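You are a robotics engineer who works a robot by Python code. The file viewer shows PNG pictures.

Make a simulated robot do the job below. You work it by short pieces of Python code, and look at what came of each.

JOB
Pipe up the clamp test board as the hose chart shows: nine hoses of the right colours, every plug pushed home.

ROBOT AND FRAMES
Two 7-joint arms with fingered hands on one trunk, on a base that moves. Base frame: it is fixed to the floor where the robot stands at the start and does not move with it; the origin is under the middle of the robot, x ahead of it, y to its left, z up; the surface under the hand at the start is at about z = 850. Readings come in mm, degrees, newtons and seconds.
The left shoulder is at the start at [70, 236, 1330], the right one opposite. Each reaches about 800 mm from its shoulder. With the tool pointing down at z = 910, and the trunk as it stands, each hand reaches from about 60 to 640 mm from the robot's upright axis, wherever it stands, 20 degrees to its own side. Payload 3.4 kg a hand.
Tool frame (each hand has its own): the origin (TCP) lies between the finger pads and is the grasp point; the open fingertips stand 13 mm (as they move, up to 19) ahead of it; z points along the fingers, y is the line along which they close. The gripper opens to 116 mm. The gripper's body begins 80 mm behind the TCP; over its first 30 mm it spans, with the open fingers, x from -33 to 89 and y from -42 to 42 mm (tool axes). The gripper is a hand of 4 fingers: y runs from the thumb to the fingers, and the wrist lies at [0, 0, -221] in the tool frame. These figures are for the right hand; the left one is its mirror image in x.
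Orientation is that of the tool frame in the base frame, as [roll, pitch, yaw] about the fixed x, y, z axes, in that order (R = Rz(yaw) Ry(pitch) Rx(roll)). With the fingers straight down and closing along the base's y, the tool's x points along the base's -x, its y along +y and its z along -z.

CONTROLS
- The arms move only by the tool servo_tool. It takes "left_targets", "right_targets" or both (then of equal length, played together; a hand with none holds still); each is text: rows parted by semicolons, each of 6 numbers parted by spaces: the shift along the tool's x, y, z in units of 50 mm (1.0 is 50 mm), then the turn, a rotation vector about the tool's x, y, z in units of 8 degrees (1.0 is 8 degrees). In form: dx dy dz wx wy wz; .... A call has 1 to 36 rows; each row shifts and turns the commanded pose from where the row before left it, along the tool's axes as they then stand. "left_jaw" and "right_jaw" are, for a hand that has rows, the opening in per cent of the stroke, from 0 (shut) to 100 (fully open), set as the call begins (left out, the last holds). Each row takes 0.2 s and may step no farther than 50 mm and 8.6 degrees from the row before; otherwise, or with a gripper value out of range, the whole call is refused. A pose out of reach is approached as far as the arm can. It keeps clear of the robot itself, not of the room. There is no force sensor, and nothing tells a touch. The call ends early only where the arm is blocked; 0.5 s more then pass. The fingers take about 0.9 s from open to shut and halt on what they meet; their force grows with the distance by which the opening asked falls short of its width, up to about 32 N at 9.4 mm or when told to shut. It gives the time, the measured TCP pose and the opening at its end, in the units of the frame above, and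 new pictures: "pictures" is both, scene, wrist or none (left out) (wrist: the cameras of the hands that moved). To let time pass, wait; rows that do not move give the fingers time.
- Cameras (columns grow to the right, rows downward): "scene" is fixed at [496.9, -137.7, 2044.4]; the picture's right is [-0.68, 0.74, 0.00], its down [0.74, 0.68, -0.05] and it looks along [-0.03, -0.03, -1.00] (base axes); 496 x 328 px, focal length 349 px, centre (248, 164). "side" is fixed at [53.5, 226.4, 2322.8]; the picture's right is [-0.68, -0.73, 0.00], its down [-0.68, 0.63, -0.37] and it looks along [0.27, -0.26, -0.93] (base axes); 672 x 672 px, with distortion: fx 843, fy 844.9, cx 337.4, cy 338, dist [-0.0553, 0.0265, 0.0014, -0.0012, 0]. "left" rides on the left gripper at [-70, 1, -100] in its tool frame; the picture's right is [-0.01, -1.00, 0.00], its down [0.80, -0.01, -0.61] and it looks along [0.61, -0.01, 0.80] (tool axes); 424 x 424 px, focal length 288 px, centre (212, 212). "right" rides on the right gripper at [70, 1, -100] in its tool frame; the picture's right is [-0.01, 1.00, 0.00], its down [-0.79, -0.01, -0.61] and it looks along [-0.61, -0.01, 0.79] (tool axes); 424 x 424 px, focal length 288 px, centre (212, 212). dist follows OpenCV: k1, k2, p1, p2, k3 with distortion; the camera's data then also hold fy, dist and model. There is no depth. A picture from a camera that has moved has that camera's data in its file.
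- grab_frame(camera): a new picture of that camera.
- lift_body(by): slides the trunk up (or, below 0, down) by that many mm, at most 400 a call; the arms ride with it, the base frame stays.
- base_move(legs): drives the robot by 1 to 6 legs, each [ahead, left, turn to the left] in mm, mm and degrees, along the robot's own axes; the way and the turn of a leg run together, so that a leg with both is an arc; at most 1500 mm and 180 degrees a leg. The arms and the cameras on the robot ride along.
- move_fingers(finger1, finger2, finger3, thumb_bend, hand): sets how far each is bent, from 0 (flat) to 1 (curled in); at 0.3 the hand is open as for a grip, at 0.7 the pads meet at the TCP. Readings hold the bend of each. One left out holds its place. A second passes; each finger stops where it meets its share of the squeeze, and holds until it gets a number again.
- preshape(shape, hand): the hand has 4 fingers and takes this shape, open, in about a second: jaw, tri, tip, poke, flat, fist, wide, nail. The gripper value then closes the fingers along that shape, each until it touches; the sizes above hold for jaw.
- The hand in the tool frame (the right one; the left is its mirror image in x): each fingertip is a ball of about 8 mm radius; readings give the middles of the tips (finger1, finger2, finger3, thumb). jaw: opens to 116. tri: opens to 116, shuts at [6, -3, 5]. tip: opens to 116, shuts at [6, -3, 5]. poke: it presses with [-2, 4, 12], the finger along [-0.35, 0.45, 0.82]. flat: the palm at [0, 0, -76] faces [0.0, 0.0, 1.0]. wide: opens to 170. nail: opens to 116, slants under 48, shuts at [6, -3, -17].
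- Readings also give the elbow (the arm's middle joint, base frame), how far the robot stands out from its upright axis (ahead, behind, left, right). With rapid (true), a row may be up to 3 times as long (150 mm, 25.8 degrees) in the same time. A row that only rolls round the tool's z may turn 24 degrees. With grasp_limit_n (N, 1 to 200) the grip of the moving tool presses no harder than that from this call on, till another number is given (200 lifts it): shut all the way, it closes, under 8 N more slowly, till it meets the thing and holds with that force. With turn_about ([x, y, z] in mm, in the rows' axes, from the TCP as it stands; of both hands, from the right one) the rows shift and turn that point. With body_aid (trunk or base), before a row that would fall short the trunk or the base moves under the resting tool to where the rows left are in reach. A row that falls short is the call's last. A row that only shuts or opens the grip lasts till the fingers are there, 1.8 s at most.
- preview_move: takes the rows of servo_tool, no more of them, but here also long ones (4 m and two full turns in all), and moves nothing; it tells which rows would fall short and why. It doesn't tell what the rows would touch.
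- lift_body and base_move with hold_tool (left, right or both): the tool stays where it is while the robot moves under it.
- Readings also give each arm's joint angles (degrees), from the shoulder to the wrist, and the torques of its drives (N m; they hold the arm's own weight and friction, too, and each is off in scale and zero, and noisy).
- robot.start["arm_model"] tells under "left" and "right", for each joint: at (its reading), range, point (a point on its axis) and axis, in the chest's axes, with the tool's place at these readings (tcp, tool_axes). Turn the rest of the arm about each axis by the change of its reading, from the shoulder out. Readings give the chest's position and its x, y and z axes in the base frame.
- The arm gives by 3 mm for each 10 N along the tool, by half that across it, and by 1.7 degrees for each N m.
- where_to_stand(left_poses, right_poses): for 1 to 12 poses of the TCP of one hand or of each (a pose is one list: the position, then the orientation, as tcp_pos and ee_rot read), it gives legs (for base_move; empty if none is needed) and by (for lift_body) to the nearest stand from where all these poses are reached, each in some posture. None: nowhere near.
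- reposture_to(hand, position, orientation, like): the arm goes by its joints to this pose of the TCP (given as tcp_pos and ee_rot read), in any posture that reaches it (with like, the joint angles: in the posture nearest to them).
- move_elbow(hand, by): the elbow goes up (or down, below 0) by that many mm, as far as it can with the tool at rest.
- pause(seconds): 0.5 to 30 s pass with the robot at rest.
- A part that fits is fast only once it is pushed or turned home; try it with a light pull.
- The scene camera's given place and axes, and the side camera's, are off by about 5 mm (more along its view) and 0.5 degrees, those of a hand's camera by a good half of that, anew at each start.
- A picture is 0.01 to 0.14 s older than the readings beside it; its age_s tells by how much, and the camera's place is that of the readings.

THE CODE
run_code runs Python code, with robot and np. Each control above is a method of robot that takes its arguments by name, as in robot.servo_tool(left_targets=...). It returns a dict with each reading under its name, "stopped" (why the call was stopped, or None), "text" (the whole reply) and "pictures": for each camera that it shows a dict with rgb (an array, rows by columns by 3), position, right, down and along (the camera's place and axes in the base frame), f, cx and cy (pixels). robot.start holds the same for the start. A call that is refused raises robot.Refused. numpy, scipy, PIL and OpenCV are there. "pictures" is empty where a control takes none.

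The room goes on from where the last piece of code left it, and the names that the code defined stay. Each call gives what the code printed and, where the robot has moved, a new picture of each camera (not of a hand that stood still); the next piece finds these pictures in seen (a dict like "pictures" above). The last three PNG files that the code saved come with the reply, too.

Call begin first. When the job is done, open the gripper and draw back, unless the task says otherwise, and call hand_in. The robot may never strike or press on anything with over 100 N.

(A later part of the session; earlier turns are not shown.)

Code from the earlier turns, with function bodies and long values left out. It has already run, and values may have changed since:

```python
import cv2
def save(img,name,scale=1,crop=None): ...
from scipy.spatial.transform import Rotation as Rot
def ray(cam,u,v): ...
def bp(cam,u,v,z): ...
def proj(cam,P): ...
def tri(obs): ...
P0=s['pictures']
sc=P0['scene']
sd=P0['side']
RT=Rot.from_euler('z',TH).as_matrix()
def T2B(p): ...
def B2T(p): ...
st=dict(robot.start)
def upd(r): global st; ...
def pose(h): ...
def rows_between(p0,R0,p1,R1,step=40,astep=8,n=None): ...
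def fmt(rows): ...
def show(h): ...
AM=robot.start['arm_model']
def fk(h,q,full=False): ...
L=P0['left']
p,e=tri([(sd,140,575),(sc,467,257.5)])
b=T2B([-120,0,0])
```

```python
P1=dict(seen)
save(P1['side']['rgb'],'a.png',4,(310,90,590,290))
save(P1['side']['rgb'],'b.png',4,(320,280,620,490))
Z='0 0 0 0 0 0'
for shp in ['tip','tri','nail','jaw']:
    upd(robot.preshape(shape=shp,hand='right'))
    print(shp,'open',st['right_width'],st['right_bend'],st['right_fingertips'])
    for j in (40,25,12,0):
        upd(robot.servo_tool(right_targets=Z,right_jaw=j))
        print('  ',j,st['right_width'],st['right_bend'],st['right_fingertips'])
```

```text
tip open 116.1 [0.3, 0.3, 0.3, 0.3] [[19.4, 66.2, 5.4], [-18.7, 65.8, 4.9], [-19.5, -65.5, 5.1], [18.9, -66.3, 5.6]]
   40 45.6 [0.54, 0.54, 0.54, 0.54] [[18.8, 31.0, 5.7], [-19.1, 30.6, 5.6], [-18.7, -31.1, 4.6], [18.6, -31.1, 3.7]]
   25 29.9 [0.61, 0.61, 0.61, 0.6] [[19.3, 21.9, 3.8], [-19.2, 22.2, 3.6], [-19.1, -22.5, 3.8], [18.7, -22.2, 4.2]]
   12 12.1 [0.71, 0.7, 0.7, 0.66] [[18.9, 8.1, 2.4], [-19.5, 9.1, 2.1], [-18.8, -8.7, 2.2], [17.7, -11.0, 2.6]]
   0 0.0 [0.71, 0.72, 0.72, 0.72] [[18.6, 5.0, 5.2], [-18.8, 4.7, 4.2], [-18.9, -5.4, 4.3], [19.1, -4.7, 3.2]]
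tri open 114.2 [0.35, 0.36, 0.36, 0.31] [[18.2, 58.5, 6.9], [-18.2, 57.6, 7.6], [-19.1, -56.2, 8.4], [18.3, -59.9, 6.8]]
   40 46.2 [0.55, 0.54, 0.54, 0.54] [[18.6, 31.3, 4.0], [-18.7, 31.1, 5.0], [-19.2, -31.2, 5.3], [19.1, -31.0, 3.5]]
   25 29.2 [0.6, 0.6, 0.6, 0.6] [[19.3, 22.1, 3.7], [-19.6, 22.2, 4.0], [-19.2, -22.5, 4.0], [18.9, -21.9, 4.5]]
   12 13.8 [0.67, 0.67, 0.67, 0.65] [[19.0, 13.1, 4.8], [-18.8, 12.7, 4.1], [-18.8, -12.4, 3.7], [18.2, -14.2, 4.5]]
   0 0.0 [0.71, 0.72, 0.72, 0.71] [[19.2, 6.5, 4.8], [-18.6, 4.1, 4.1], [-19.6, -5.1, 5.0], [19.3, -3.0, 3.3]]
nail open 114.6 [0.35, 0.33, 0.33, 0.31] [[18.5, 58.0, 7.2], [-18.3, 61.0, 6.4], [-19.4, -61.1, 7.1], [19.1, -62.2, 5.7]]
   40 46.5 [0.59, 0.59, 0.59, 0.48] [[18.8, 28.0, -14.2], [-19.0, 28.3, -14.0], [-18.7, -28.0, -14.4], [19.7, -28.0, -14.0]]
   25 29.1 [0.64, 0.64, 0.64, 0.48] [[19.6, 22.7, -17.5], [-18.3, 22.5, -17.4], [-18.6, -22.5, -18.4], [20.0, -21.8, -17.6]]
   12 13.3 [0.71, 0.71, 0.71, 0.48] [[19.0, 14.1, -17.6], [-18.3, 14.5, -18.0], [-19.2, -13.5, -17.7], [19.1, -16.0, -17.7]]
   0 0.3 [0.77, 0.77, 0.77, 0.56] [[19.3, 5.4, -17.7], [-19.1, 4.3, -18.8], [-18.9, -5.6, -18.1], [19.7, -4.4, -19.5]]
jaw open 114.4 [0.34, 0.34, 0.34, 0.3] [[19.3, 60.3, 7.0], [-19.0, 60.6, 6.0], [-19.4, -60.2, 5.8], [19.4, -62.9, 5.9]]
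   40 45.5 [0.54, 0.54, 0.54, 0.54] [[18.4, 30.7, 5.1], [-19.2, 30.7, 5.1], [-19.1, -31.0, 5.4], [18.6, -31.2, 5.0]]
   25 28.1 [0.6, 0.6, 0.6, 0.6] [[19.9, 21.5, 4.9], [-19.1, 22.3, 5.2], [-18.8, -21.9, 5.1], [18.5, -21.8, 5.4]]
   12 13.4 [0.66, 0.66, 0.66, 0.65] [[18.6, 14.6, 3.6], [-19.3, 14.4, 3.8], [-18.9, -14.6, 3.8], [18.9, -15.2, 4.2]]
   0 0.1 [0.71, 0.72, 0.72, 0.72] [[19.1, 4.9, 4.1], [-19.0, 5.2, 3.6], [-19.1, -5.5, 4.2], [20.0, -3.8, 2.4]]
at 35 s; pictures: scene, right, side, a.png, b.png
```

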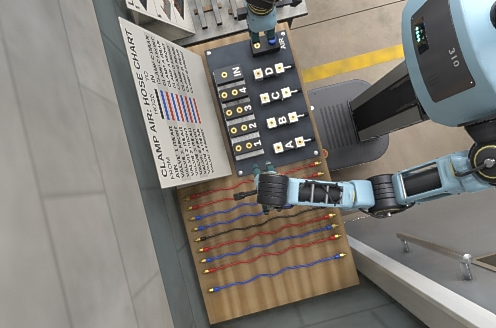

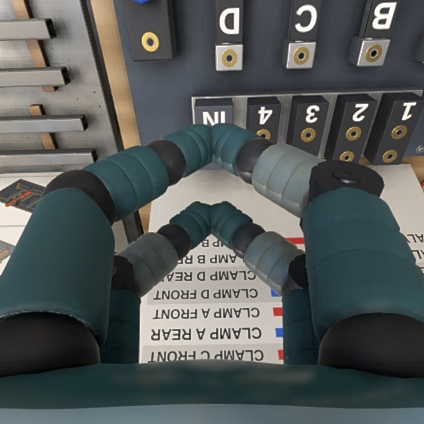

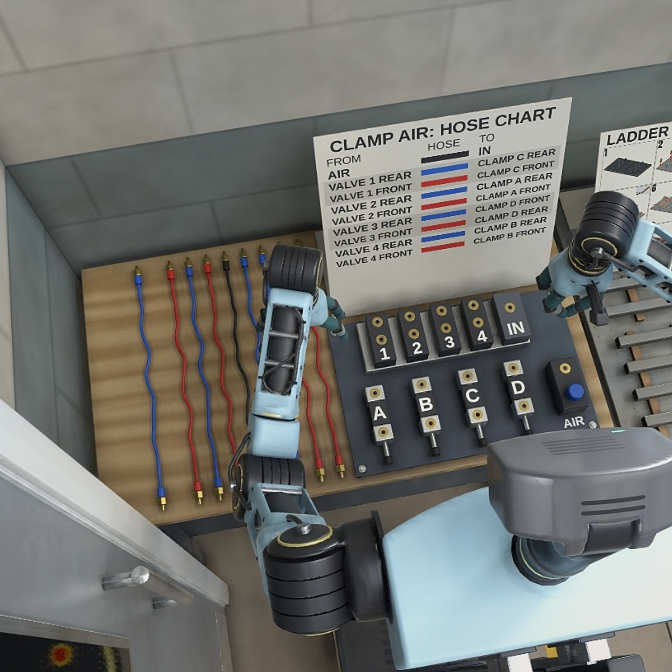

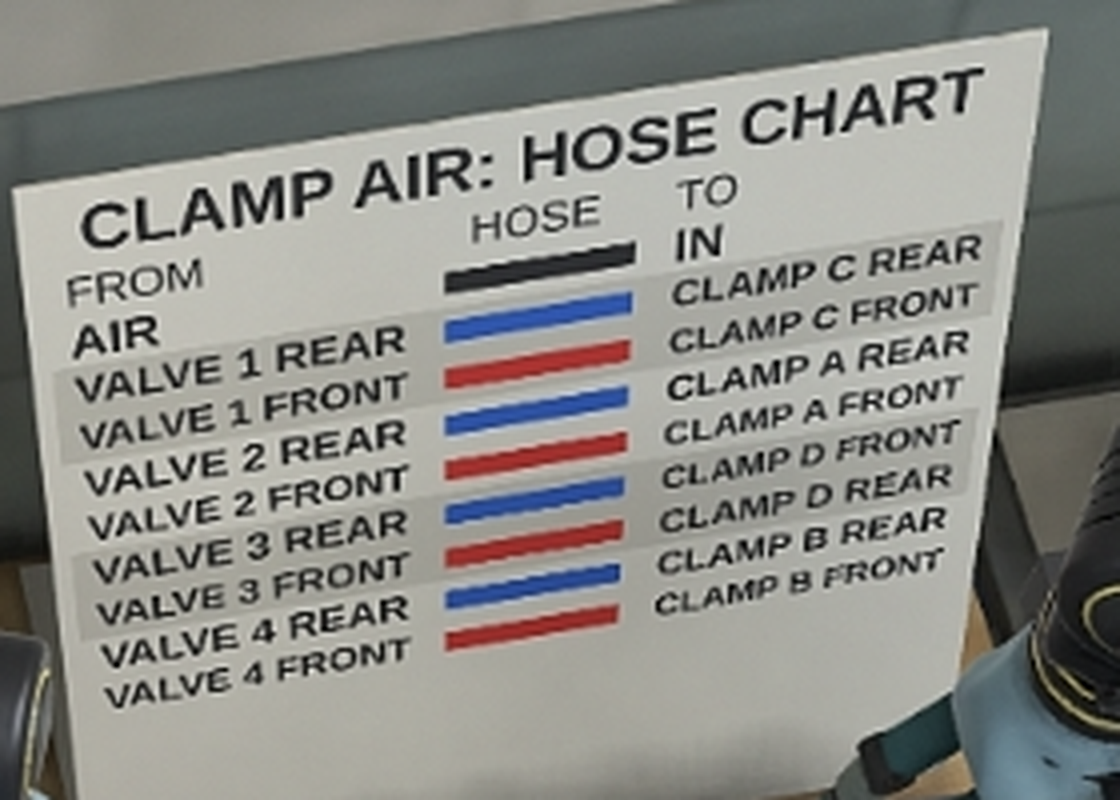

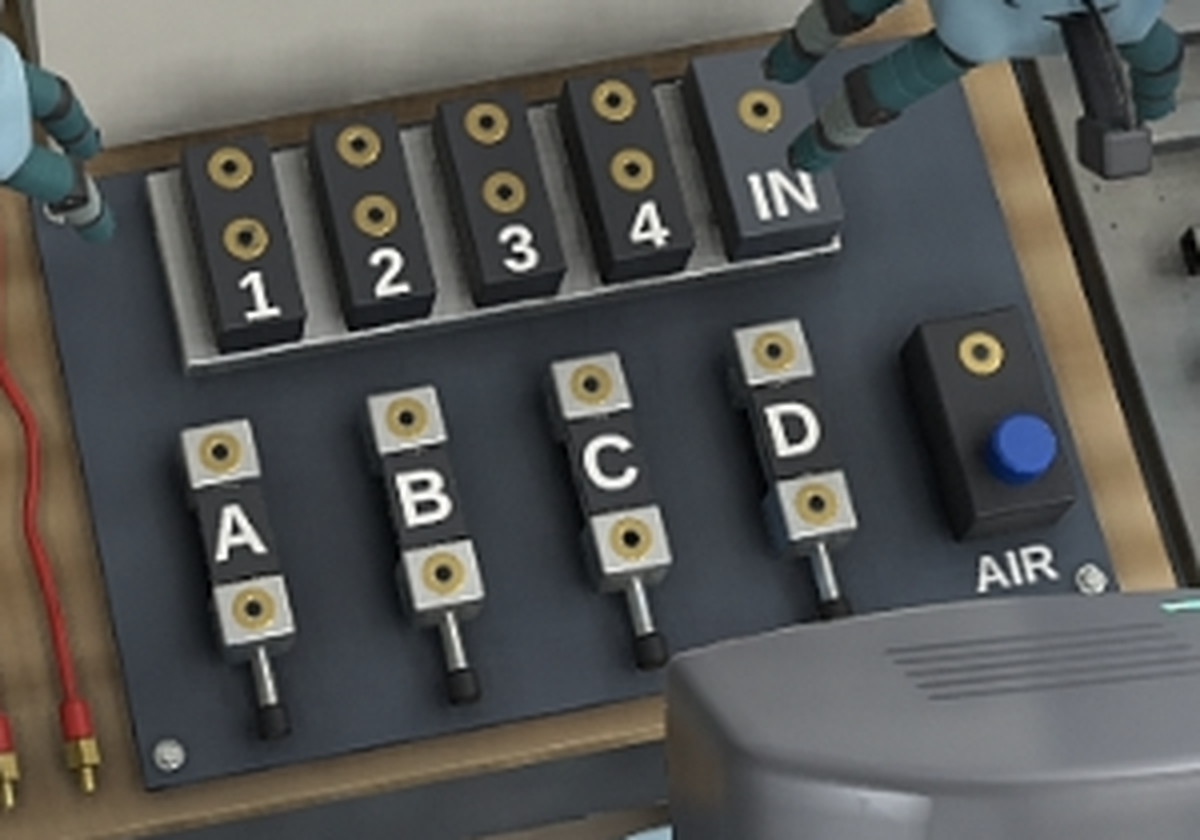

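```python
upd(robot.servo_tool(right_targets=Z,right_jaw=100))
ims=[]
for b in (0.0,0.1,0.2,0.45,0.8,0.9,1.0):
    upd(robot.move_fingers(finger1=0.5,thumb_bend=0.5,finger2=b,finger3=b,hand='right'))
    print(b,st['right_width'],st['right_bend'],st['right_fingertips'])
    if b in(0.0,0.9,1.0):
        g=robot.grab_frame(camera='right');ims.append(g['pictures']['right']['rgb'])
print(g['text'][:300])
save(np.hstack(ims),'a.png')
upd(robot.move_fingers(finger2=0.3,finger3=0.3,hand='right'))
upd(robot.move_fingers(finger2=1.0,hand='right'));print(st['right_bend'],st['right_fingertips'])
a=robot.grab_frame(camera='right')['pictures']['right']['rgb']
upd(robot.move_fingers(finger3=1.0,hand='right'));print(st['right_bend'],st['right_fingertips'])
b=robot.grab_frame(camera='right')['pictures']['right']['rgb']
save(np.hstack([a,b]),'b.png')
```

```text
0.0 64.0 [0.46, 0.01, 0.0, 0.5] [[19.1, 40.9, 6.4], [-18.9, 92.0, -11.6], [-18.6, -91.8, -11.0], [18.6, -36.7, 4.8]]
0.1 58.9 [0.5, 0.1, 0.1, 0.5] [[18.6, 37.6, 5.3], [-19.1, 83.5, -5.0], [-18.5, -84.1, -5.9], [18.6, -36.7, 4.8]]
0.2 58.9 [0.5, 0.2, 0.2, 0.5] [[18.6, 37.6, 5.3], [-18.9, 74.5, 1.4], [-19.1, -75.9, 0.0], [18.6, -36.7, 4.8]]
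0.45 58.9 [0.5, 0.42, 0.42, 0.5] [[18.6, 37.6, 5.3], [-19.0, 48.4, 5.5], [-18.8, -47.3, 5.3], [18.6, -36.7, 4.8]]
0.8 58.9 [0.5, 0.72, 0.72, 0.5] [[18.6, 37.6, 5.3], [-18.6, 5.6, -0.5], [-18.6, -4.8, -0.7], [18.6, -36.7, 4.8]]
0.9 58.9 [0.5, 0.73, 0.73, 0.5] [[18.6, 37.6, 5.3], [-18.7, 5.5, -0.8], [-18.6, -4.8, -0.7], [18.6, -36.7, 4.8]]
1.0 58.9 [0.5, 0.73, 0.73, 0.5] [[18.6, 37.6, 5.3], [-18.7, 5.5, -0.8], [-18.6, -4.8, -0.7], [18.6, -36.7, 4.8]]
taken
[0.5, 0.79, 0.3, 0.5] [[18.6, 37.6, 5.3], [-19.4, -8.2, -5.5], [-19.5, -65.9, 4.3], [18.6, -36.7, 4.8]]
[0.5, 0.93, 0.65, 0.5] [[18.6, 37.6, 5.3], [-18.7, -18.3, -30.0], [-19.1, -14.4, 5.8], [18.6, -36.7, 4.8]]
at 49 s; pictures: scene, right, side, a.png, b.png
```

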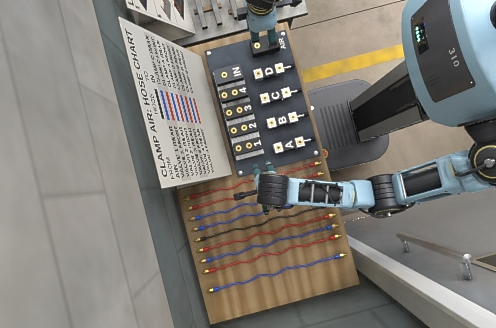

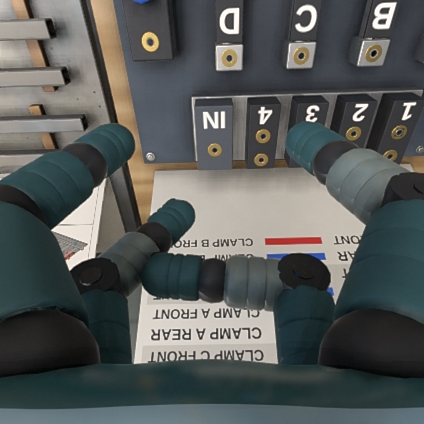

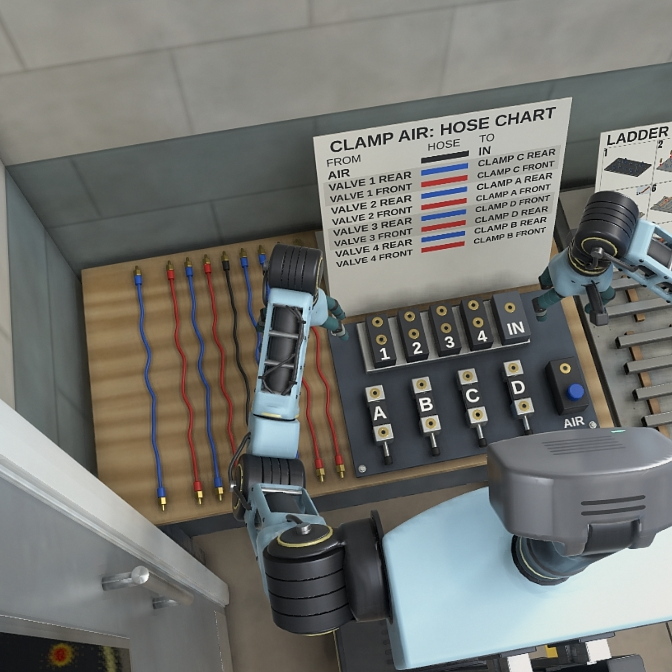

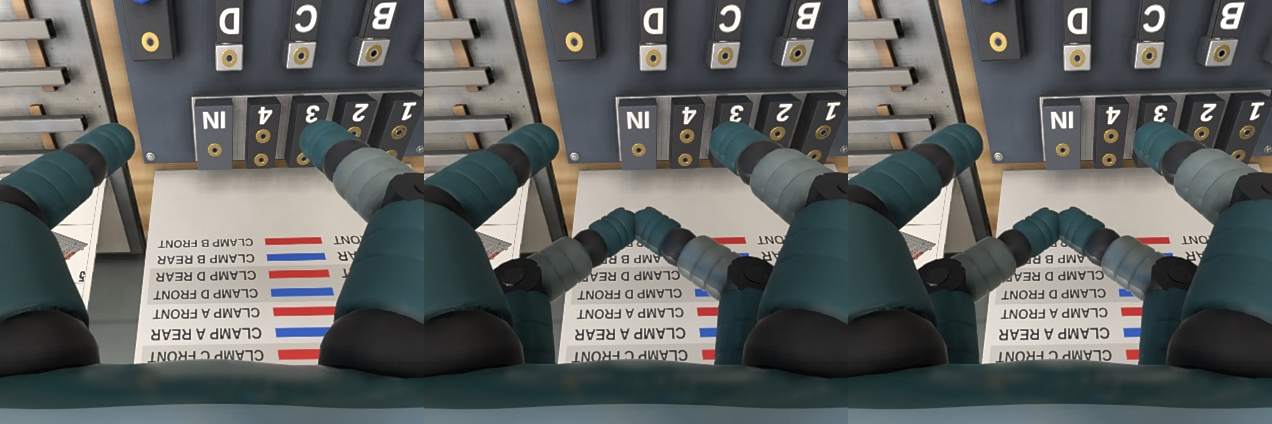

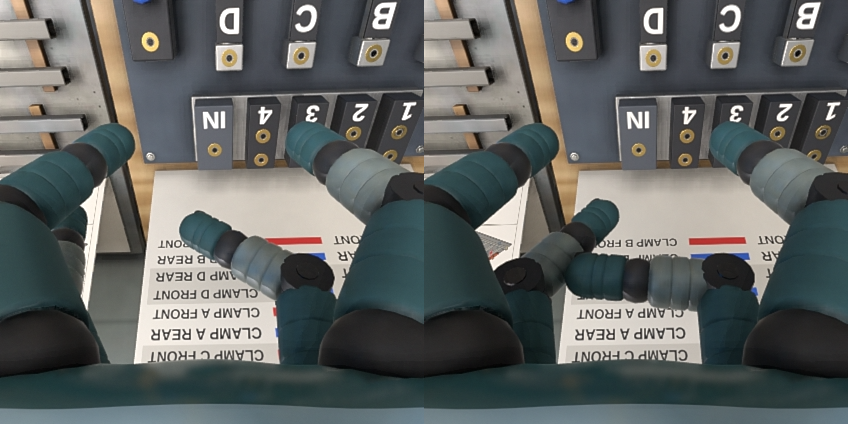

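```python
def G(c): return robot.grab_frame(camera=c)['pictures'][c]
def fing(): print(st['right_width'],st['right_bend'],st['right_fingertips'])
upd(robot.move_fingers(finger3=0.4,hand='right'));fing()
upd(robot.move_fingers(finger2=1.0,hand='right'));fing()
upd(robot.pause(seconds=1));fing()
a=G('right')['rgb']
upd(robot.move_fingers(finger3=0.85,hand='right'));fing()
upd(robot.pause(seconds=1));fing()
b=G('right')['rgb']
upd(robot.move_fingers(finger3=0.3,hand='right'));fing()
upd(robot.preshape(shape='jaw',hand='right'));upd(robot.pause(seconds=1));fing()
upd(robot.preshape(shape='fist',hand='right'));upd(robot.pause(seconds=1));fing()
c=G('right')['rgb']
upd(robot.preshape(shape='poke',hand='right'));upd(robot.pause(seconds=1));fing()
d=G('right')['rgb']
upd(robot.preshape(shape='flat',hand='right'));upd(robot.pause(seconds=1));fing()
e=G('right')['rgb']
upd(robot.preshape(shape='jaw',hand='right'));upd(robot.pause(seconds=1));fing()
save(np.vstack([np.hstack([a,b,c]),np.hstack([d,e,e*0])]),'a.png')
```

```text
58.9 [0.5, 1.0, 0.44, 0.5] [[18.6, 37.6, 5.3], [-18.8, -20.7, -40.8], [-19.4, -45.9, 5.1], [18.6, -36.7, 4.8]]
58.9 [0.5, 1.0, 0.4, 0.5] [[18.6, 37.6, 5.3], [-18.8, -20.7, -40.8], [-18.5, -50.1, 5.2], [18.6, -36.7, 4.8]]
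58.9 [0.5, 1.0, 0.4, 0.5] [[18.6, 37.6, 5.3], [-18.8, -20.7, -40.8], [-18.5, -50.1, 5.2], [18.6, -36.7, 4.8]]
58.9 [0.5, 1.0, 0.8, 0.5] [[18.6, 37.6, 5.3], [-18.9, -19.9, -42.6], [-19.3, 5.3, -9.1], [18.6, -36.7, 4.8]]
58.9 [0.5, 1.0, 0.82, 0.5] [[18.6, 37.6, 5.3], [-18.8, -18.8, -43.0], [-19.2, 8.2, -11.8], [18.6, -36.7, 4.8]]
58.9 [0.5, 1.0, 0.44, 0.5] [[18.6, 37.6, 5.3], [-18.7, -21.3, -42.2], [-19.4, -44.5, 5.4], [18.6, -36.7, 4.8]]
115.9 [0.3, 0.3, 0.29, 0.3] [[18.8, 66.0, 5.0], [-19.5, 65.9, 5.6], [-19.3, -67.2, 4.5], [19.0, -65.6, 5.0]]
0.3 [0.89, 0.72, 0.7, 0.31] [[19.0, -26.9, -14.0], [-19.1, 2.4, 4.7], [-19.1, -6.4, 7.4], [19.4, -33.4, 13.4]]
0.3 [0.73, 0.73, 0.73, 0.26] [[19.0, 11.3, -21.1], [-18.7, 12.4, -21.4], [-18.5, -13.3, -20.9], [2.3, 1.1, 5.7]]
0.3 [0.58, 0.64, 0.64, 0.0] [[19.5, 19.9, 13.7], [-18.9, 10.0, 12.9], [-18.8, -9.7, 12.8], [8.0, 19.3, 1.2]]
115.9 [0.3, 0.3, 0.3, 0.3] [[19.0, 66.4, 5.2], [-18.5, 65.3, 4.9], [-19.0, -66.0, 5.5], [19.2, -65.8, 4.6]]
at 66 s; pictures: scene, right, side, a.png
```

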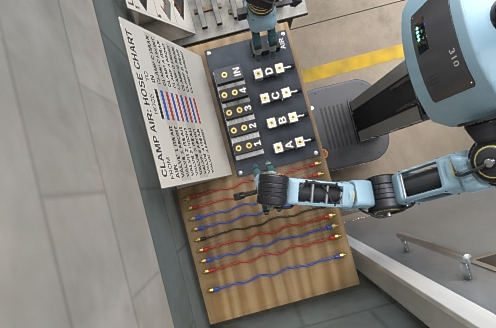

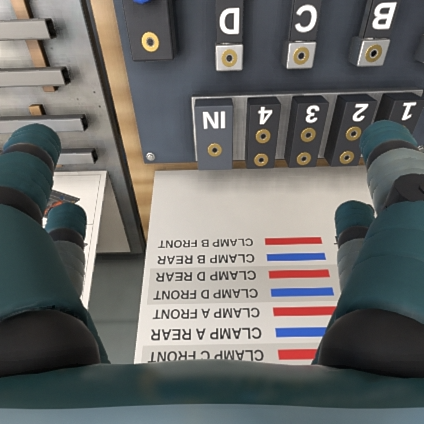

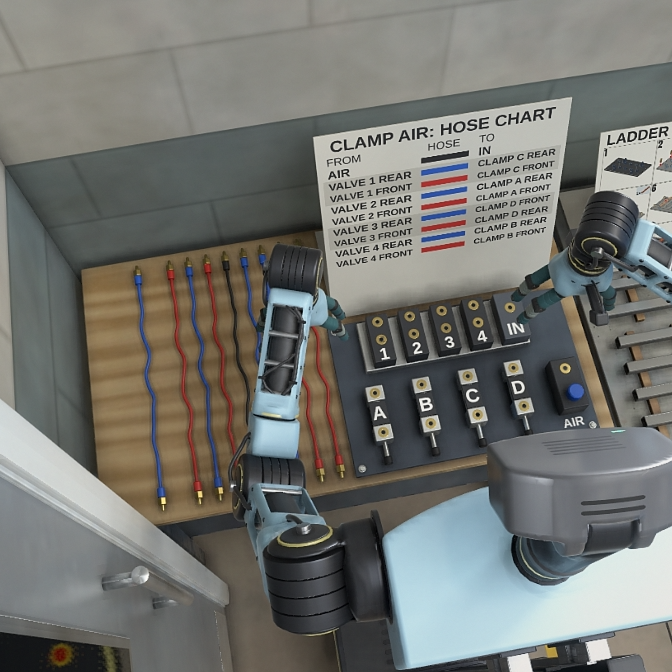

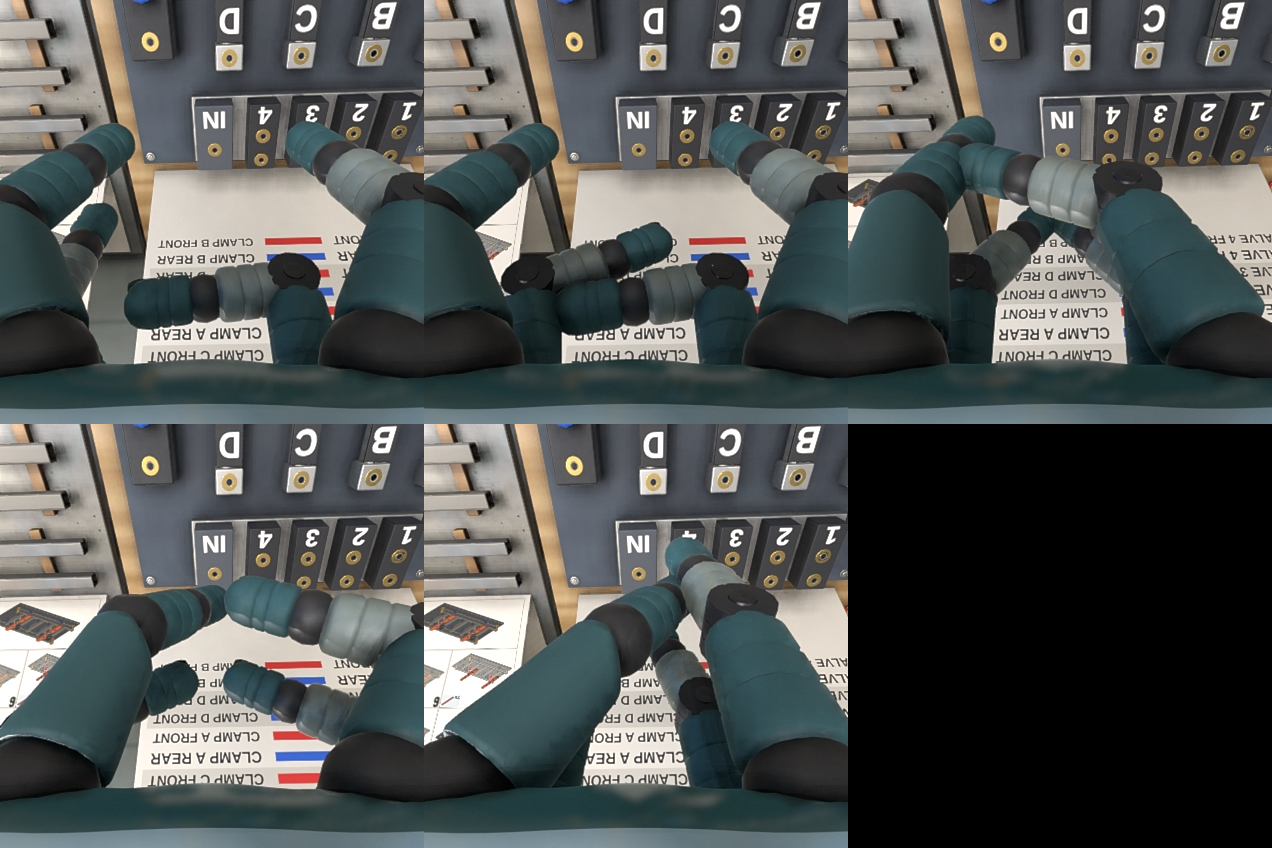

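```python
SG={'right':1,'left':-1}
def ori(h,yaw,tilt,cam='down'):
    "tool axes in T; tilt from vertical toward direction yaw; cam down = camera on the side the fingers point away from"
    y=np.radians(yaw);t=np.radians(tilt)
    z=np.array([np.sin(t)*np.cos(y),np.sin(t)*np.sin(y),-np.cos(t)])
    c=-np.array([np.cos(t)*np.cos(y),np.cos(t)*np.sin(y),np.sin(t)])
    if cam=='up': c=-c
    x=c*SG[h]
    return np.stack([x,np.cross(z,x),z],1)
def poseT(h):
    p,R=pose(h);return RT.T@p,RT.T@R
def path_rows(h,wps,step=40,astep=8):
    p,R=poseT(h);rows=[]
    for p1,R1 in wps:
        p1=np.array(p1,float);R1=R if R1 is None else R1
        rows+=rows_between(p,R,p1,R1,step,astep);p,R=p1,R1
    return rows
def run_rows(h,rows,**kw):
    r=None
    for i in range(0,len(rows),36):
        r=upd(robot.servo_tool(**{h+'_targets':fmt(rows[i:i+36])},**kw))
        if r.get('stopped'): break
    return r
def prev(h,wps,step=40,astep=8):
    rows=path_rows(h,wps,step,astep)
    if len(rows)>36: rows=path_rows(h,wps,100,20)
    return robot.preview_move(**{h+'_targets':fmt(rows)})['text']
def go(h,p,R=None,step=40,astep=8,via=(),check=True,**kw):
    wps=list(via)+[(p,R)]
    if check:
        t=prev(h,wps,step,astep)
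        if 'fall short' in t.split('\n')[0] and 'would fall short' in t: raise RuntimeError(t)
    r=run_rows(h,path_rows(h,wps,step,astep),**kw)
    if r.get('stopped'): raise RuntimeError(r['stopped'])
    e=np.linalg.norm(poseT(h)[0]-np.array(p))
    if e>4: print('pose error',e,r['text'].split('\n')[-1])
    return r
def chestT():
    return B2T(st['chest position']),RT.T@np.array(st['chest axes']).T
from scipy.optimize import least_squares
def ik(h,p,R,q0=None,chest=None,w=0.02):
    c,Rc=chestT()
    if chest is not None: c=np.array(chest,float)
    pl=Rc.T@(np.array(p)-c);Rl=Rc.T@R
    rg=np.array(AM[h]['range']);q0=np.clip(np.array(st[h+'_joint angles'] if q0 is None else q0,float),rg[:,0]+2.1,rg[:,1]-2.1)
    def f(q):
        P,Rt=fk(h,q);return np.r_[P-pl,200*Rot.from_matrix(Rt.T@Rl).as_rotvec(),w*(q-q0)]
    r=least_squares(f,q0,bounds=(rg[:,0]+2,rg[:,1]-2))
    P,Rt,pts,ax=fk(h,r.x,True)
    return r.x,float(np.linalg.norm(r.fun[:6])),Rc@pts[3]+c
def snap(h):
    c=G(h);p,R=poseT(h);return dict(cam=c,p=p,R=R,h=h,q=list(st[h+'_joint angles']),tips=np.array(st[h+'_fingertips']))
print(chestT())
print(prev('right',[([400,-150,1060],ori('right',0,0))]))
for p,R in [([400,-150,1060],ori('right',0,0)),([420,-150,1020],ori('right',0,25)),([420,0,1020],ori('right',20,25)),([300,-150,1020],ori('right',0,25)),([400,-100,1040],ori('right',60,0))]:
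    print(ik('right',p,R))
```

```text
(array([ -53.4,    0.1, 1389.3]), array([[ 1.,  0.,  0.],
       [-0.,  1., -0.],
       [-0.,  0.,  1.]]))
every row is in reach
right fingertips at the last pose, as now bent (base frame): [[273.0, -278.0, 1054.0], [305.0, -299.0, 1054.0], [233.0, -410.0, 1054.0], [201.0, -389.0, 1054.0]]
(array([  50.1,   35.9,  -60. ,  100.8, -120.4,   98.9,  143.4]), 0.00330979657276054, array([ 200.2, -378. , 1248.9]))
(array([  40.2,   43. ,  -65.7,  112.8, -148.7,   79.4,  152.9]), 0.01065770922129487, array([ 159.4, -404.8, 1230.7]))
(array([  48.4,   21.6,  -75. ,   99.8, -147.8,   78. ,  142.7]), 0.008871912246448678, array([ 213.1, -312.7, 1219.3]))
(array([  30.4,   53.1,  -71.6,  135.7, -160. ,   85.3,  166.3]), 0.017697949913547006, array([ 111.3, -439.3, 1233.5]))
(array([  55.7,   29.4,  -70.2,   95.3, -119.2,   93.7,   89.3]), 0.01062846524627084, array([ 223.5, -348.5, 1255.7]))
at 66 s; pictures: scene, side
```

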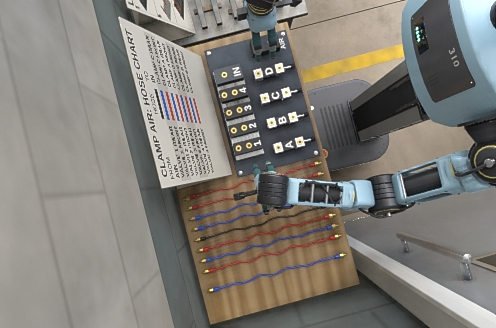

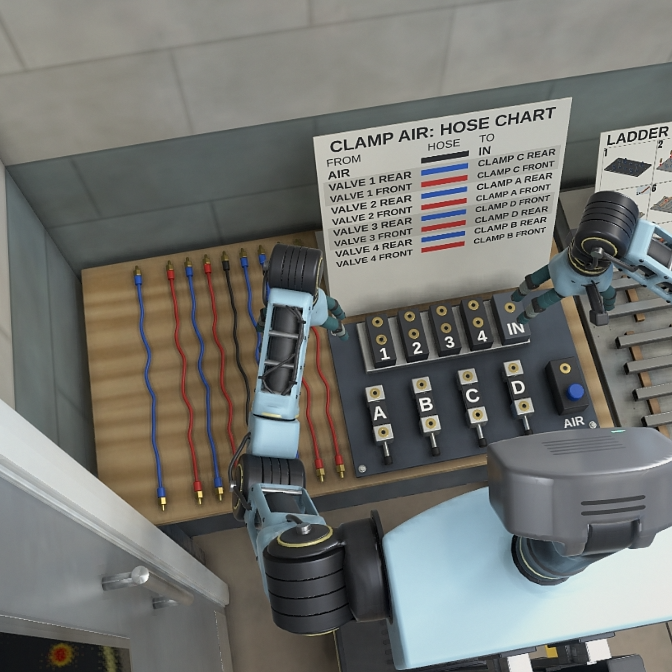

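```python
views=[]
for p,R in [([370,-190,1090],ori('right',0,0)),([380,-170,1020],ori('right',0,0)),([380,-30,1020],ori('right',0,0)),([400,-90,1030],ori('right',45,0)),([400,-90,1030],ori('right',90,0)),([400,-180,1010],ori('right',60,10)),([420,-60,1000],ori('right',20,15))]:
    go('right',p,R);views.append(snap('right'));show('right')
save(np.vstack([np.hstack([v['cam']['rgb'] for v in views[:4]]),np.hstack([v['cam']['rgb'] for v in views[4:]]+[views[0]['cam']['rgb']*0])]),'a.png')
v=views[-1];c=v['cam'];Rb=RT@v['R'];pb=RT@v['p']
np.set_printoptions(precision=3)
for v in views:
    c=v['cam'];Rb=RT@v['R'];pb=RT@v['p']
    print(Rb.T@(c['position']-pb),Rb.T@c['right'],Rb.T@c['along'])
np.set_printoptions(precision=1)
```

```text
right T [ 371.5 -191.  1089.9] x [-1.0, 0.0, 0.01] z [-0.01, -0.0, -1.0] w 115.9 q [52.9, 48.4, -61.7, 112.6, -112.4, 98.0, 146.1] elb [ 179.1 -425.3 1283.2]
right T [ 381.7 -168.6 1019. ] x [-1.0, -0.0, -0.0] z [0.0, 0.0, -1.0] w 115.9 q [48.3, 42.5, -66.7, 104.3, -120.4, 90.1, 144.9] elb [ 182.4 -402.  1254.2]
pose error 6.287317302203761 chest axes: [[0.8322, -0.5545, -0.0028], [0.5545, 0.8322, 0.0001], [0.0022, -0.0016, 1.0]]
right T [ 374.   -30.1 1022. ] x [-1.0, 0.0, -0.0] z [0.0, 0.0, -1.0] w 115.9 q [51.8, 18.5, -71.7, 93.3, -126.1, 95.3, 156.5] elb [ 226.2 -299.9 1237.4]
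right T [ 402.7  -88.5 1028.6] x [-0.7, -0.71, 0.0] z [-0.0, 0.0, -1.0] w 115.9 q [57.6, 28.1, -74.7, 93.4, -118.0, 90.3, 105.5] elb [ 230.4 -342.4 1262.4]
right T [ 401.1  -91.4 1028.7] x [-0.01, -1.0, 0.01] z [-0.0, -0.01, -1.0] w 115.9 q [61.7, 29.2, -79.9, 94.2, -115.0, 87.7, 63.3] elb [ 234.4 -345.3 1280.3]
right T [ 399.6 -179.7 1011.8] x [-0.49, -0.85, -0.18] z [0.09, 0.15, -0.98] w 115.9 q [51.5, 50.4, -72.3, 104.5, -114.9, 73.5, 80.9] elb [ 168.4 -433.7 1275.5]
right T [419.9 -59.4 997.6] x [-0.91, -0.33, -0.26] z [0.24, 0.09, -0.97] w 115.9 q [49.2, 27.8, -73.7, 97.5, -136.3, 79.0, 135.3] elb [ 209.  -341.5 1228.5]
[ 69.355   0.914 -99.84 ] [-0.009  1.     0.001] [-0.608 -0.006  0.794]
[  71.303    0.134 -100.125] [-0.008  1.    -0.003] [-0.607 -0.002  0.795]
[  69.827   -0.509 -100.144] [-0.009  1.     0.001] [-0.607 -0.006  0.795]
[  70.625   -0.525 -100.006] [-0.009  1.    -0.   ] [-0.608 -0.005  0.794]
[ 70.137  -0.029 -99.534] [-0.009  1.    -0.   ] [-0.606 -0.005  0.795]
[  69.513    0.433 -100.143] [-0.012  1.     0.002] [-0.606 -0.009  0.795]
[ 70.076   0.097 -99.839] [-0.011  1.     0.002] [-0.606 -0.008  0.795]
at 77 s; pictures: scene, right, side, a.png
```

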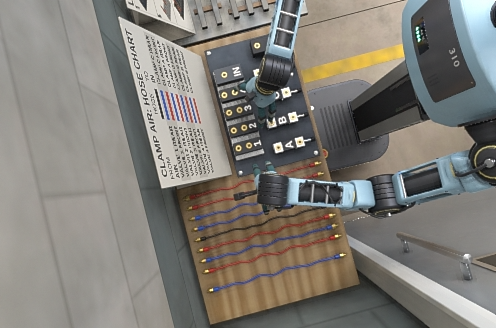

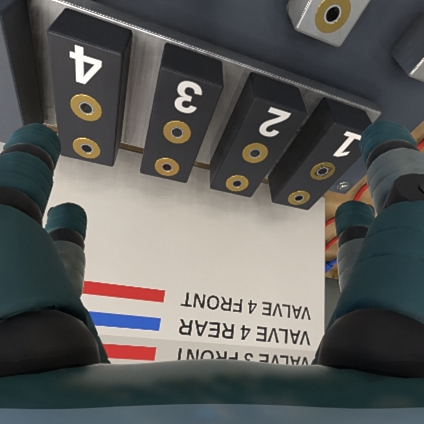

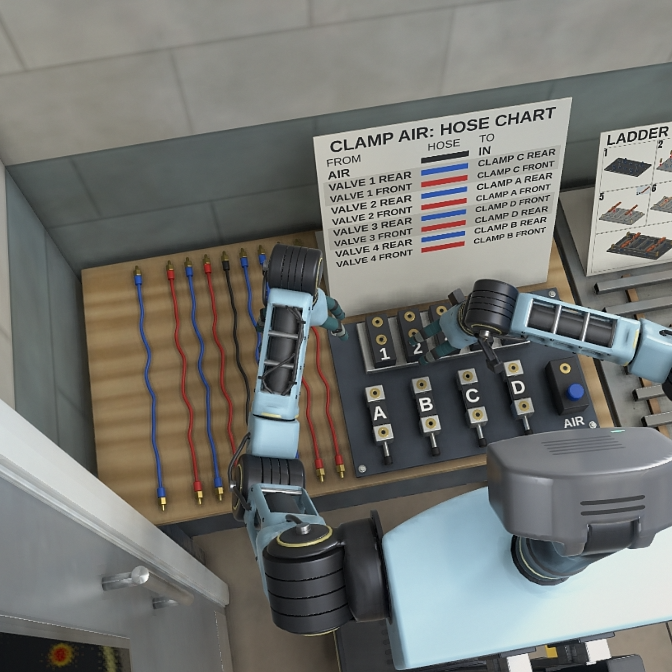

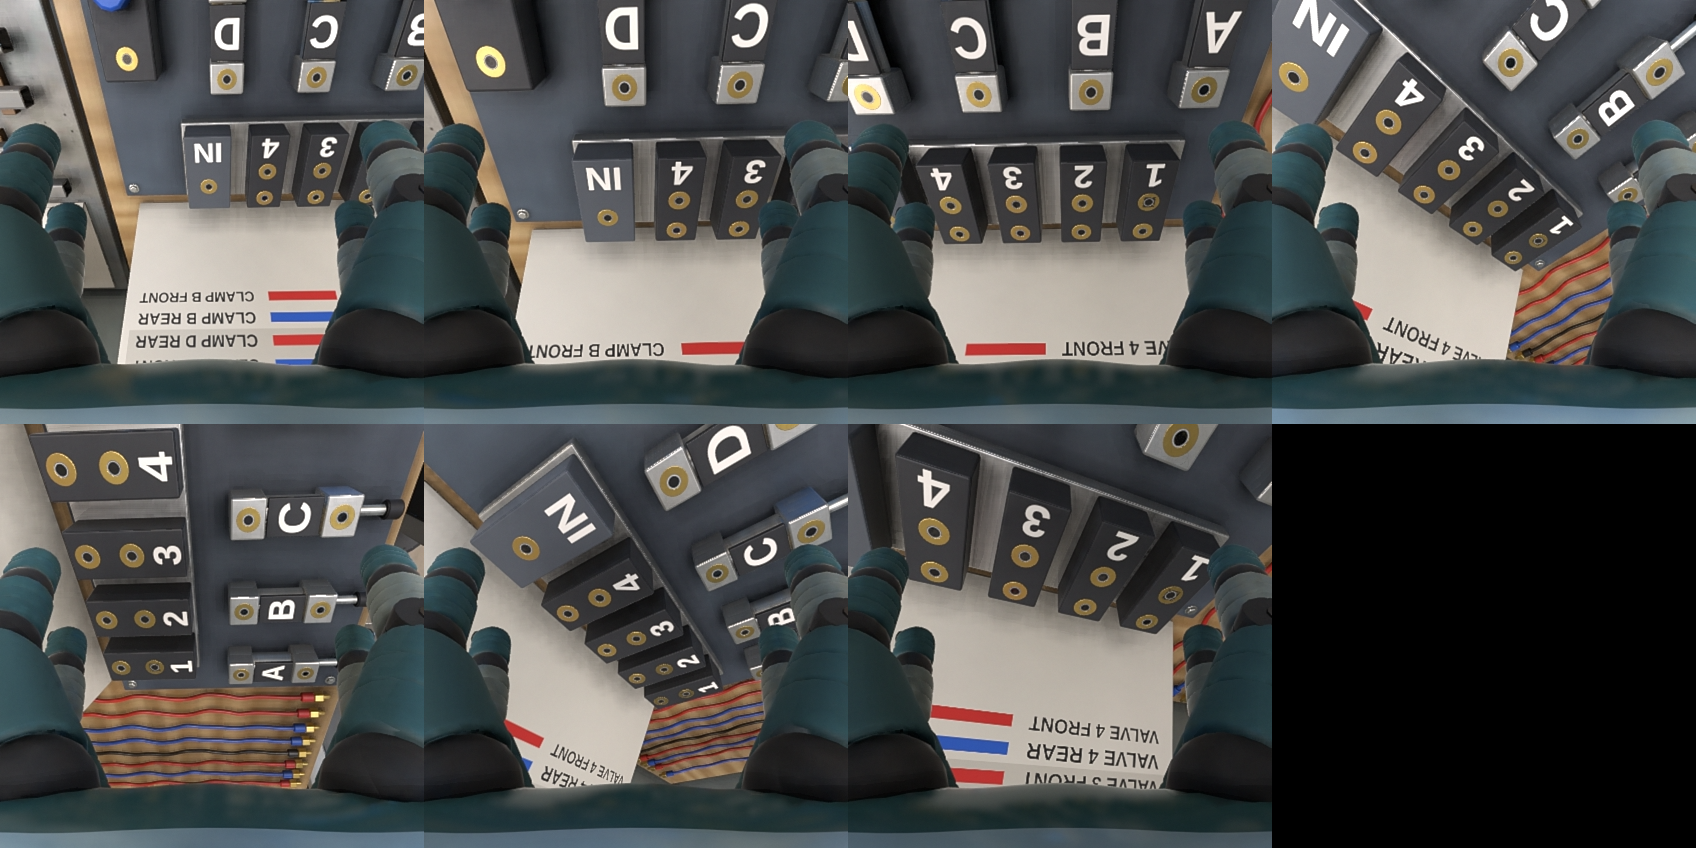

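```python
save(np.hstack([cv2.resize(views[6]['cam']['rgb'][110:230,240:360],None,fx=6,fy=6,interpolation=cv2.INTER_CUBIC),cv2.resize(views[2]['cam']['rgb'][160:280,215:335],None,fx=6,fy=6,interpolation=cv2.INTER_CUBIC)]),'a.png')
def camT(c):
    d=dict(c);
    for k in('position','right','down','along'): d[k]=RT.T@np.array(c[k],float)
    return d
def brass_blobs(img):
    im=img.astype(float);r,g,b=im[...,0],im[...,1],im[...,2]
    m=((r-b)>38)&((g-b)>22)&(r<1.45*g)
    n,lab,stt,cen=cv2.connectedComponentsWithStats(m.astype(np.uint8))
    out=[]
    for i in range(1,n):
        x,y,w,h,a=stt[i]
        if a<35 or a>1500 or x==0 or y==0 or x+w>=img.shape[1] or y+h>=img.shape[0]: continue
        cs,_=cv2.findContours((lab==i).astype(np.uint8),cv2.RETR_EXTERNAL,cv2.CHAIN_APPROX_NONE)
        c=max(cs,key=len)
        if len(c)<12: continue
        e=cv2.fitEllipse(c);ar=cv2.contourArea(c);ea=np.pi*e[1][0]*e[1][1]/4
        if ea>0 and 0.9<ar/ea<1.1 and min(e[1])/max(e[1])>0.4: out.append((e[0][0],e[0][1],e[1][0],e[1][1]))
    return out
for i,v in enumerate(views):
    c=camT(v['cam'])
    print(i)
    for u,vv,a,b in brass_blobs(c['rgb']): print('  ',np.array([u,vv,a,b]),bp(c,u+.5,vv+.5,935),bp(c,u+.5,vv+.5,905))
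```

```text
0
   [126.4  58.6  21.1  25.6] [ 343.3 -258.5  935. ] [ 348.1 -266.6  905. ]
   [406.   74.6  16.3  23.3] [356.8 -32.4 935. ] [363.2 -13.9 905. ]
   [315.9  76.7  18.   22.4] [ 357.8 -105.6  935. ] [364.3 -95.6 905. ]
   [226.3  78.8  19.3  20.8] [ 358.9 -179.   935. ] [ 365.5 -177.7  905. ]
   [321.6 170.2  14.   17.9] [444.7 -81.6 935. ] [461.4 -68.9 905. ]
   [267.  171.2  14.9  17.1] [ 445.5 -136.2  935. ] [ 462.3 -129.8  905. ]
   [208.3 186.1  14.1  15.8] [ 462.7 -195.3  935. ] [ 481.5 -196.   905. ]
   [264.  197.3  13.1  16.3] [ 477.3 -135.9  935. ] [ 497.8 -129.6  905. ]
   [315.1 196.5  12.8  16.7] [476.6 -81.4 935. ] [497.  -68.7 905. ]
1
   [66.3 61.3 26.  35. ] [ 341.8 -251.4  935. ] [ 347.  -264.9  905. ]
   [315.4  84.2  23.1  28.4] [ 355.3 -105.6  935. ] [362.7 -95.3 905. ]
   [199.9  86.9  24.6  26.5] [ 356.3 -175.2  935. ] [ 363.8 -176.2  905. ]
   [322.4 198.6  16.2  22.1] [439.5 -82.1 935. ] [460.6 -67.9 905. ]
   [254.6 200.   16.6  21.5] [ 440.3 -135.   935. ] [ 461.5 -129.4  905. ]
   [183.3 217.2  15.2  19.8] [ 457.  -191.9  935. ] [ 480.9 -195.7  905. ]
   [314.5 228.4  14.4  20.1] [470.2 -81.8 935. ] [496.3 -67.6 905. ]
   [252.  229.5  14.9  19.3] [ 470.9 -134.5  935. ] [ 497.1 -129.   905. ]
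2
   [355.5  88.9  20.8  27.6] [352.9  57.6 935. ] [360.8  71.8 905. ]
   [242.4  91.5  23.6  25.6] [353.8 -12.  935. ] [361.9  -9.1 905. ]
   [130.3  93.9  23.2  27.7] [354.7 -81.9 935. ] [362.9 -90.1 905. ]
   [19.2 96.5 20.9 30.4] [ 355.7 -151.8  935. ] [ 364.  -171.3  905. ]
   [167.8 203.7  16.8  20.8] [439.5 -67.  935. ] [461.2 -72.8 905. ]
   [233.9 202.6  16.8  20.5] [438.7 -14.  935. ] [460.4 -11.4 905. ]
   [300.  201.6  15.4  20.8] [438.2  38.7 935. ] [459.8  49.8 905. ]
   [102.1 204.8  15.8  22.1] [ 440.1 -120.1  935. ] [ 462.  -134.4  905. ]
   [171.7 232.3  14.1  19.2] [470.1 -66.7 935. ] [496.8 -72.6 905. ]
   [232.8 231.4  14.   18.9] [469.5 -13.8 935. ] [496.1 -11.1 905. ]
   [294.  230.5  13.5  19.1] [468.8  39.  935. ] [495.3  50.2 905. ]
   [111.1 233.3  13.6  19.8] [ 470.9 -119.6  935. ] [ 497.7 -133.9  905. ]
3
   [238.1  61.9  24.5  28.3] [ 365.7 -103.1  935. ] [367.5 -97.5 905. ]
   [387.1  71.5  21.4  30.6] [304.3 -33.5 935. ] [296.6 -17.1 905. ]
   [21.3 76.5 23.3 34. ] [ 465.9 -192.7  935. ] [ 483.2 -200.9  905. ]
   [116.  121.7  22.5  27.3] [ 449. -135.  935.] [ 463.7 -134.3  905. ]
   [305.3 138.   18.3  22.1] [364.7 -32.9 935. ] [366.4 -16.4 905. ]
   [ 92.4 152.   19.8  25.3] [ 480.1 -134.6  935. ] [ 499.7 -133.8  905. ]
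   [176.4 169.6  19.3  21.8] [448.2 -81.5 935. ] [462.8 -72.5 905. ]
   [151.6 194.   17.2  21.2] [479.3 -81.2 935. ] [498.8 -72.1 905. ]
   [225.4 208.4  15.4  19.5] [447.5 -28.1 935. ] [462.  -10.8 905. ]
   [200.1 228.5  13.7  18.7] [478.6 -27.9 935. ] [498.  -10.7 905. ]
   [265.8 240.   12.7  17.2] [446.5  24.6 935. ] [460.8  50.1 905. ]
   [240.7 257.1  12.2  16.3] [477.6  25.  935. ] [496.7  50.4 905. ]
4
   [113.5  43.2  27.9  34.6] [ 458.2 -139.2  935. ] [ 467.1 -135.8  905. ]
   [60.9 44.9 26.7 35.5] [ 489.3 -138.8  935. ] [ 503.  -135.4  905. ]
   [341.9  92.4  21.2  27.7] [ 317.6 -109.5  935. ] [ 304.8 -101.5  905. ]
   [247.9  95.2  22.5  25. ] [ 377.9 -108.7  935. ] [ 374.4 -100.6  905. ]
   [131.5 131.2  21.9  25.2] [457.5 -86.  935. ] [466.3 -74.3 905. ]
   [ 87.2 132.4  20.9  26.5] [488.5 -85.6 935. ] [502.1 -73.9 905. ]
   [320.  185.3  14.7  19.5] [317.  -39.6 935. ] [304.  -20.8 905. ]
   [243.8 187.1  15.3  17.9] [377.  -38.8 935. ] [373.3 -19.9 905. ]
   [106.3 195.5  16.2  21.1] [487.7 -32.7 935. ] [501.2 -12.8 905. ]
   [144.4 194.7  16.6  20.3] [456.7 -32.9 935. ] [465.4 -13.1 905. ]
   [120.8 243.2  12.6  17.6] [486.8  20.  935. ] [500.2  48.1 905. ]
   [154.4 242.5  12.5  17. ] [455.8  19.7 935. ] [464.3  47.7 905. ]
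   [305.  248.8   9.9  15. ] [316.3  30.  935. ] [303.2  59.6 905. ]
   [240.9 250.2  10.9  14.8] [376.1  30.8 935. ] [372.3  60.6 905. ]
5
   [249.5  56.6  26.8  30.5] [ 368.  -195.2  935. ] [ 370.1 -184.3  905. ]
   [386.7 106.8  18.3  28.9] [ 308.9 -127.9  935. ] [ 300.2 -104.7  905. ]
   [101.5 123.7  20.8  28.1] [ 464.9 -206.6  935. ] [ 484.9 -197.8  905. ]
   [293.  148.6  16.1  21.4] [ 367.2 -127.4  935. ] [ 369.2 -104.1  905. ]
   [175.2 173.3  16.8  21.9] [ 448.6 -150.2  935. ] [ 465.6 -131.1  905. ]
   [143.3 189.   15.1  21.4] [ 479. -150.  935.] [ 501.6 -130.9  905. ]
   [320.7 207.4  10.5  17.1] [366.5 -59.8 935. ] [368.4 -24.1 905. ]
   [212.  213.8  12.8  18.3] [447.8 -98.5 935. ] [464.6 -69.9 905. ]
   [182.6 225.7  11.6  18.1] [478.2 -98.1 935. ] [500.6 -69.5 905. ]
   [239.8 244.7   9.1  15. ] [447.2 -46.9 935. ] [463.9  -8.9 905. ]
   [212.6 253.8   9.1  15. ] [477.4 -46.9 935. ] [499.7  -8.9 905. ]
6
   [ 85.5 107.   23.1  33.5] [ 438.5 -126.3  935. ] [ 461.2 -133.7  905. ]
   [176.5 131.4  21.9  27.2] [437.9 -75.7 935. ] [460.5 -72.4 905. ]
   [ 85.8 147.3  18.1  28.2] [ 467.9 -126.   935. ] [ 496.8 -133.4  905. ]
   [254.5 152.5  18.8  24.9] [437.4 -25.2 935. ] [459.8 -11.2 905. ]
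   [166.4 166.2  17.4  23.8] [467.2 -75.4 935. ] [496.1 -72.1 905. ]
   [322.  170.5  14.4  23.3] [436.7  24.9 935. ] [459.   49.6 905. ]
   [236.6 182.6  15.3  21.9] [466.5 -25.1 935. ] [495.2 -11.  905. ]
   [298.3 197.1  11.9  21. ] [465.9  25.1 935. ] [494.5  49.9 905. ]
   [329.8 231.2   9.5  16.1] [496.9  76.9 935. ] [532.  112.7 905. ]
at 77 s; pictures: a.png
```

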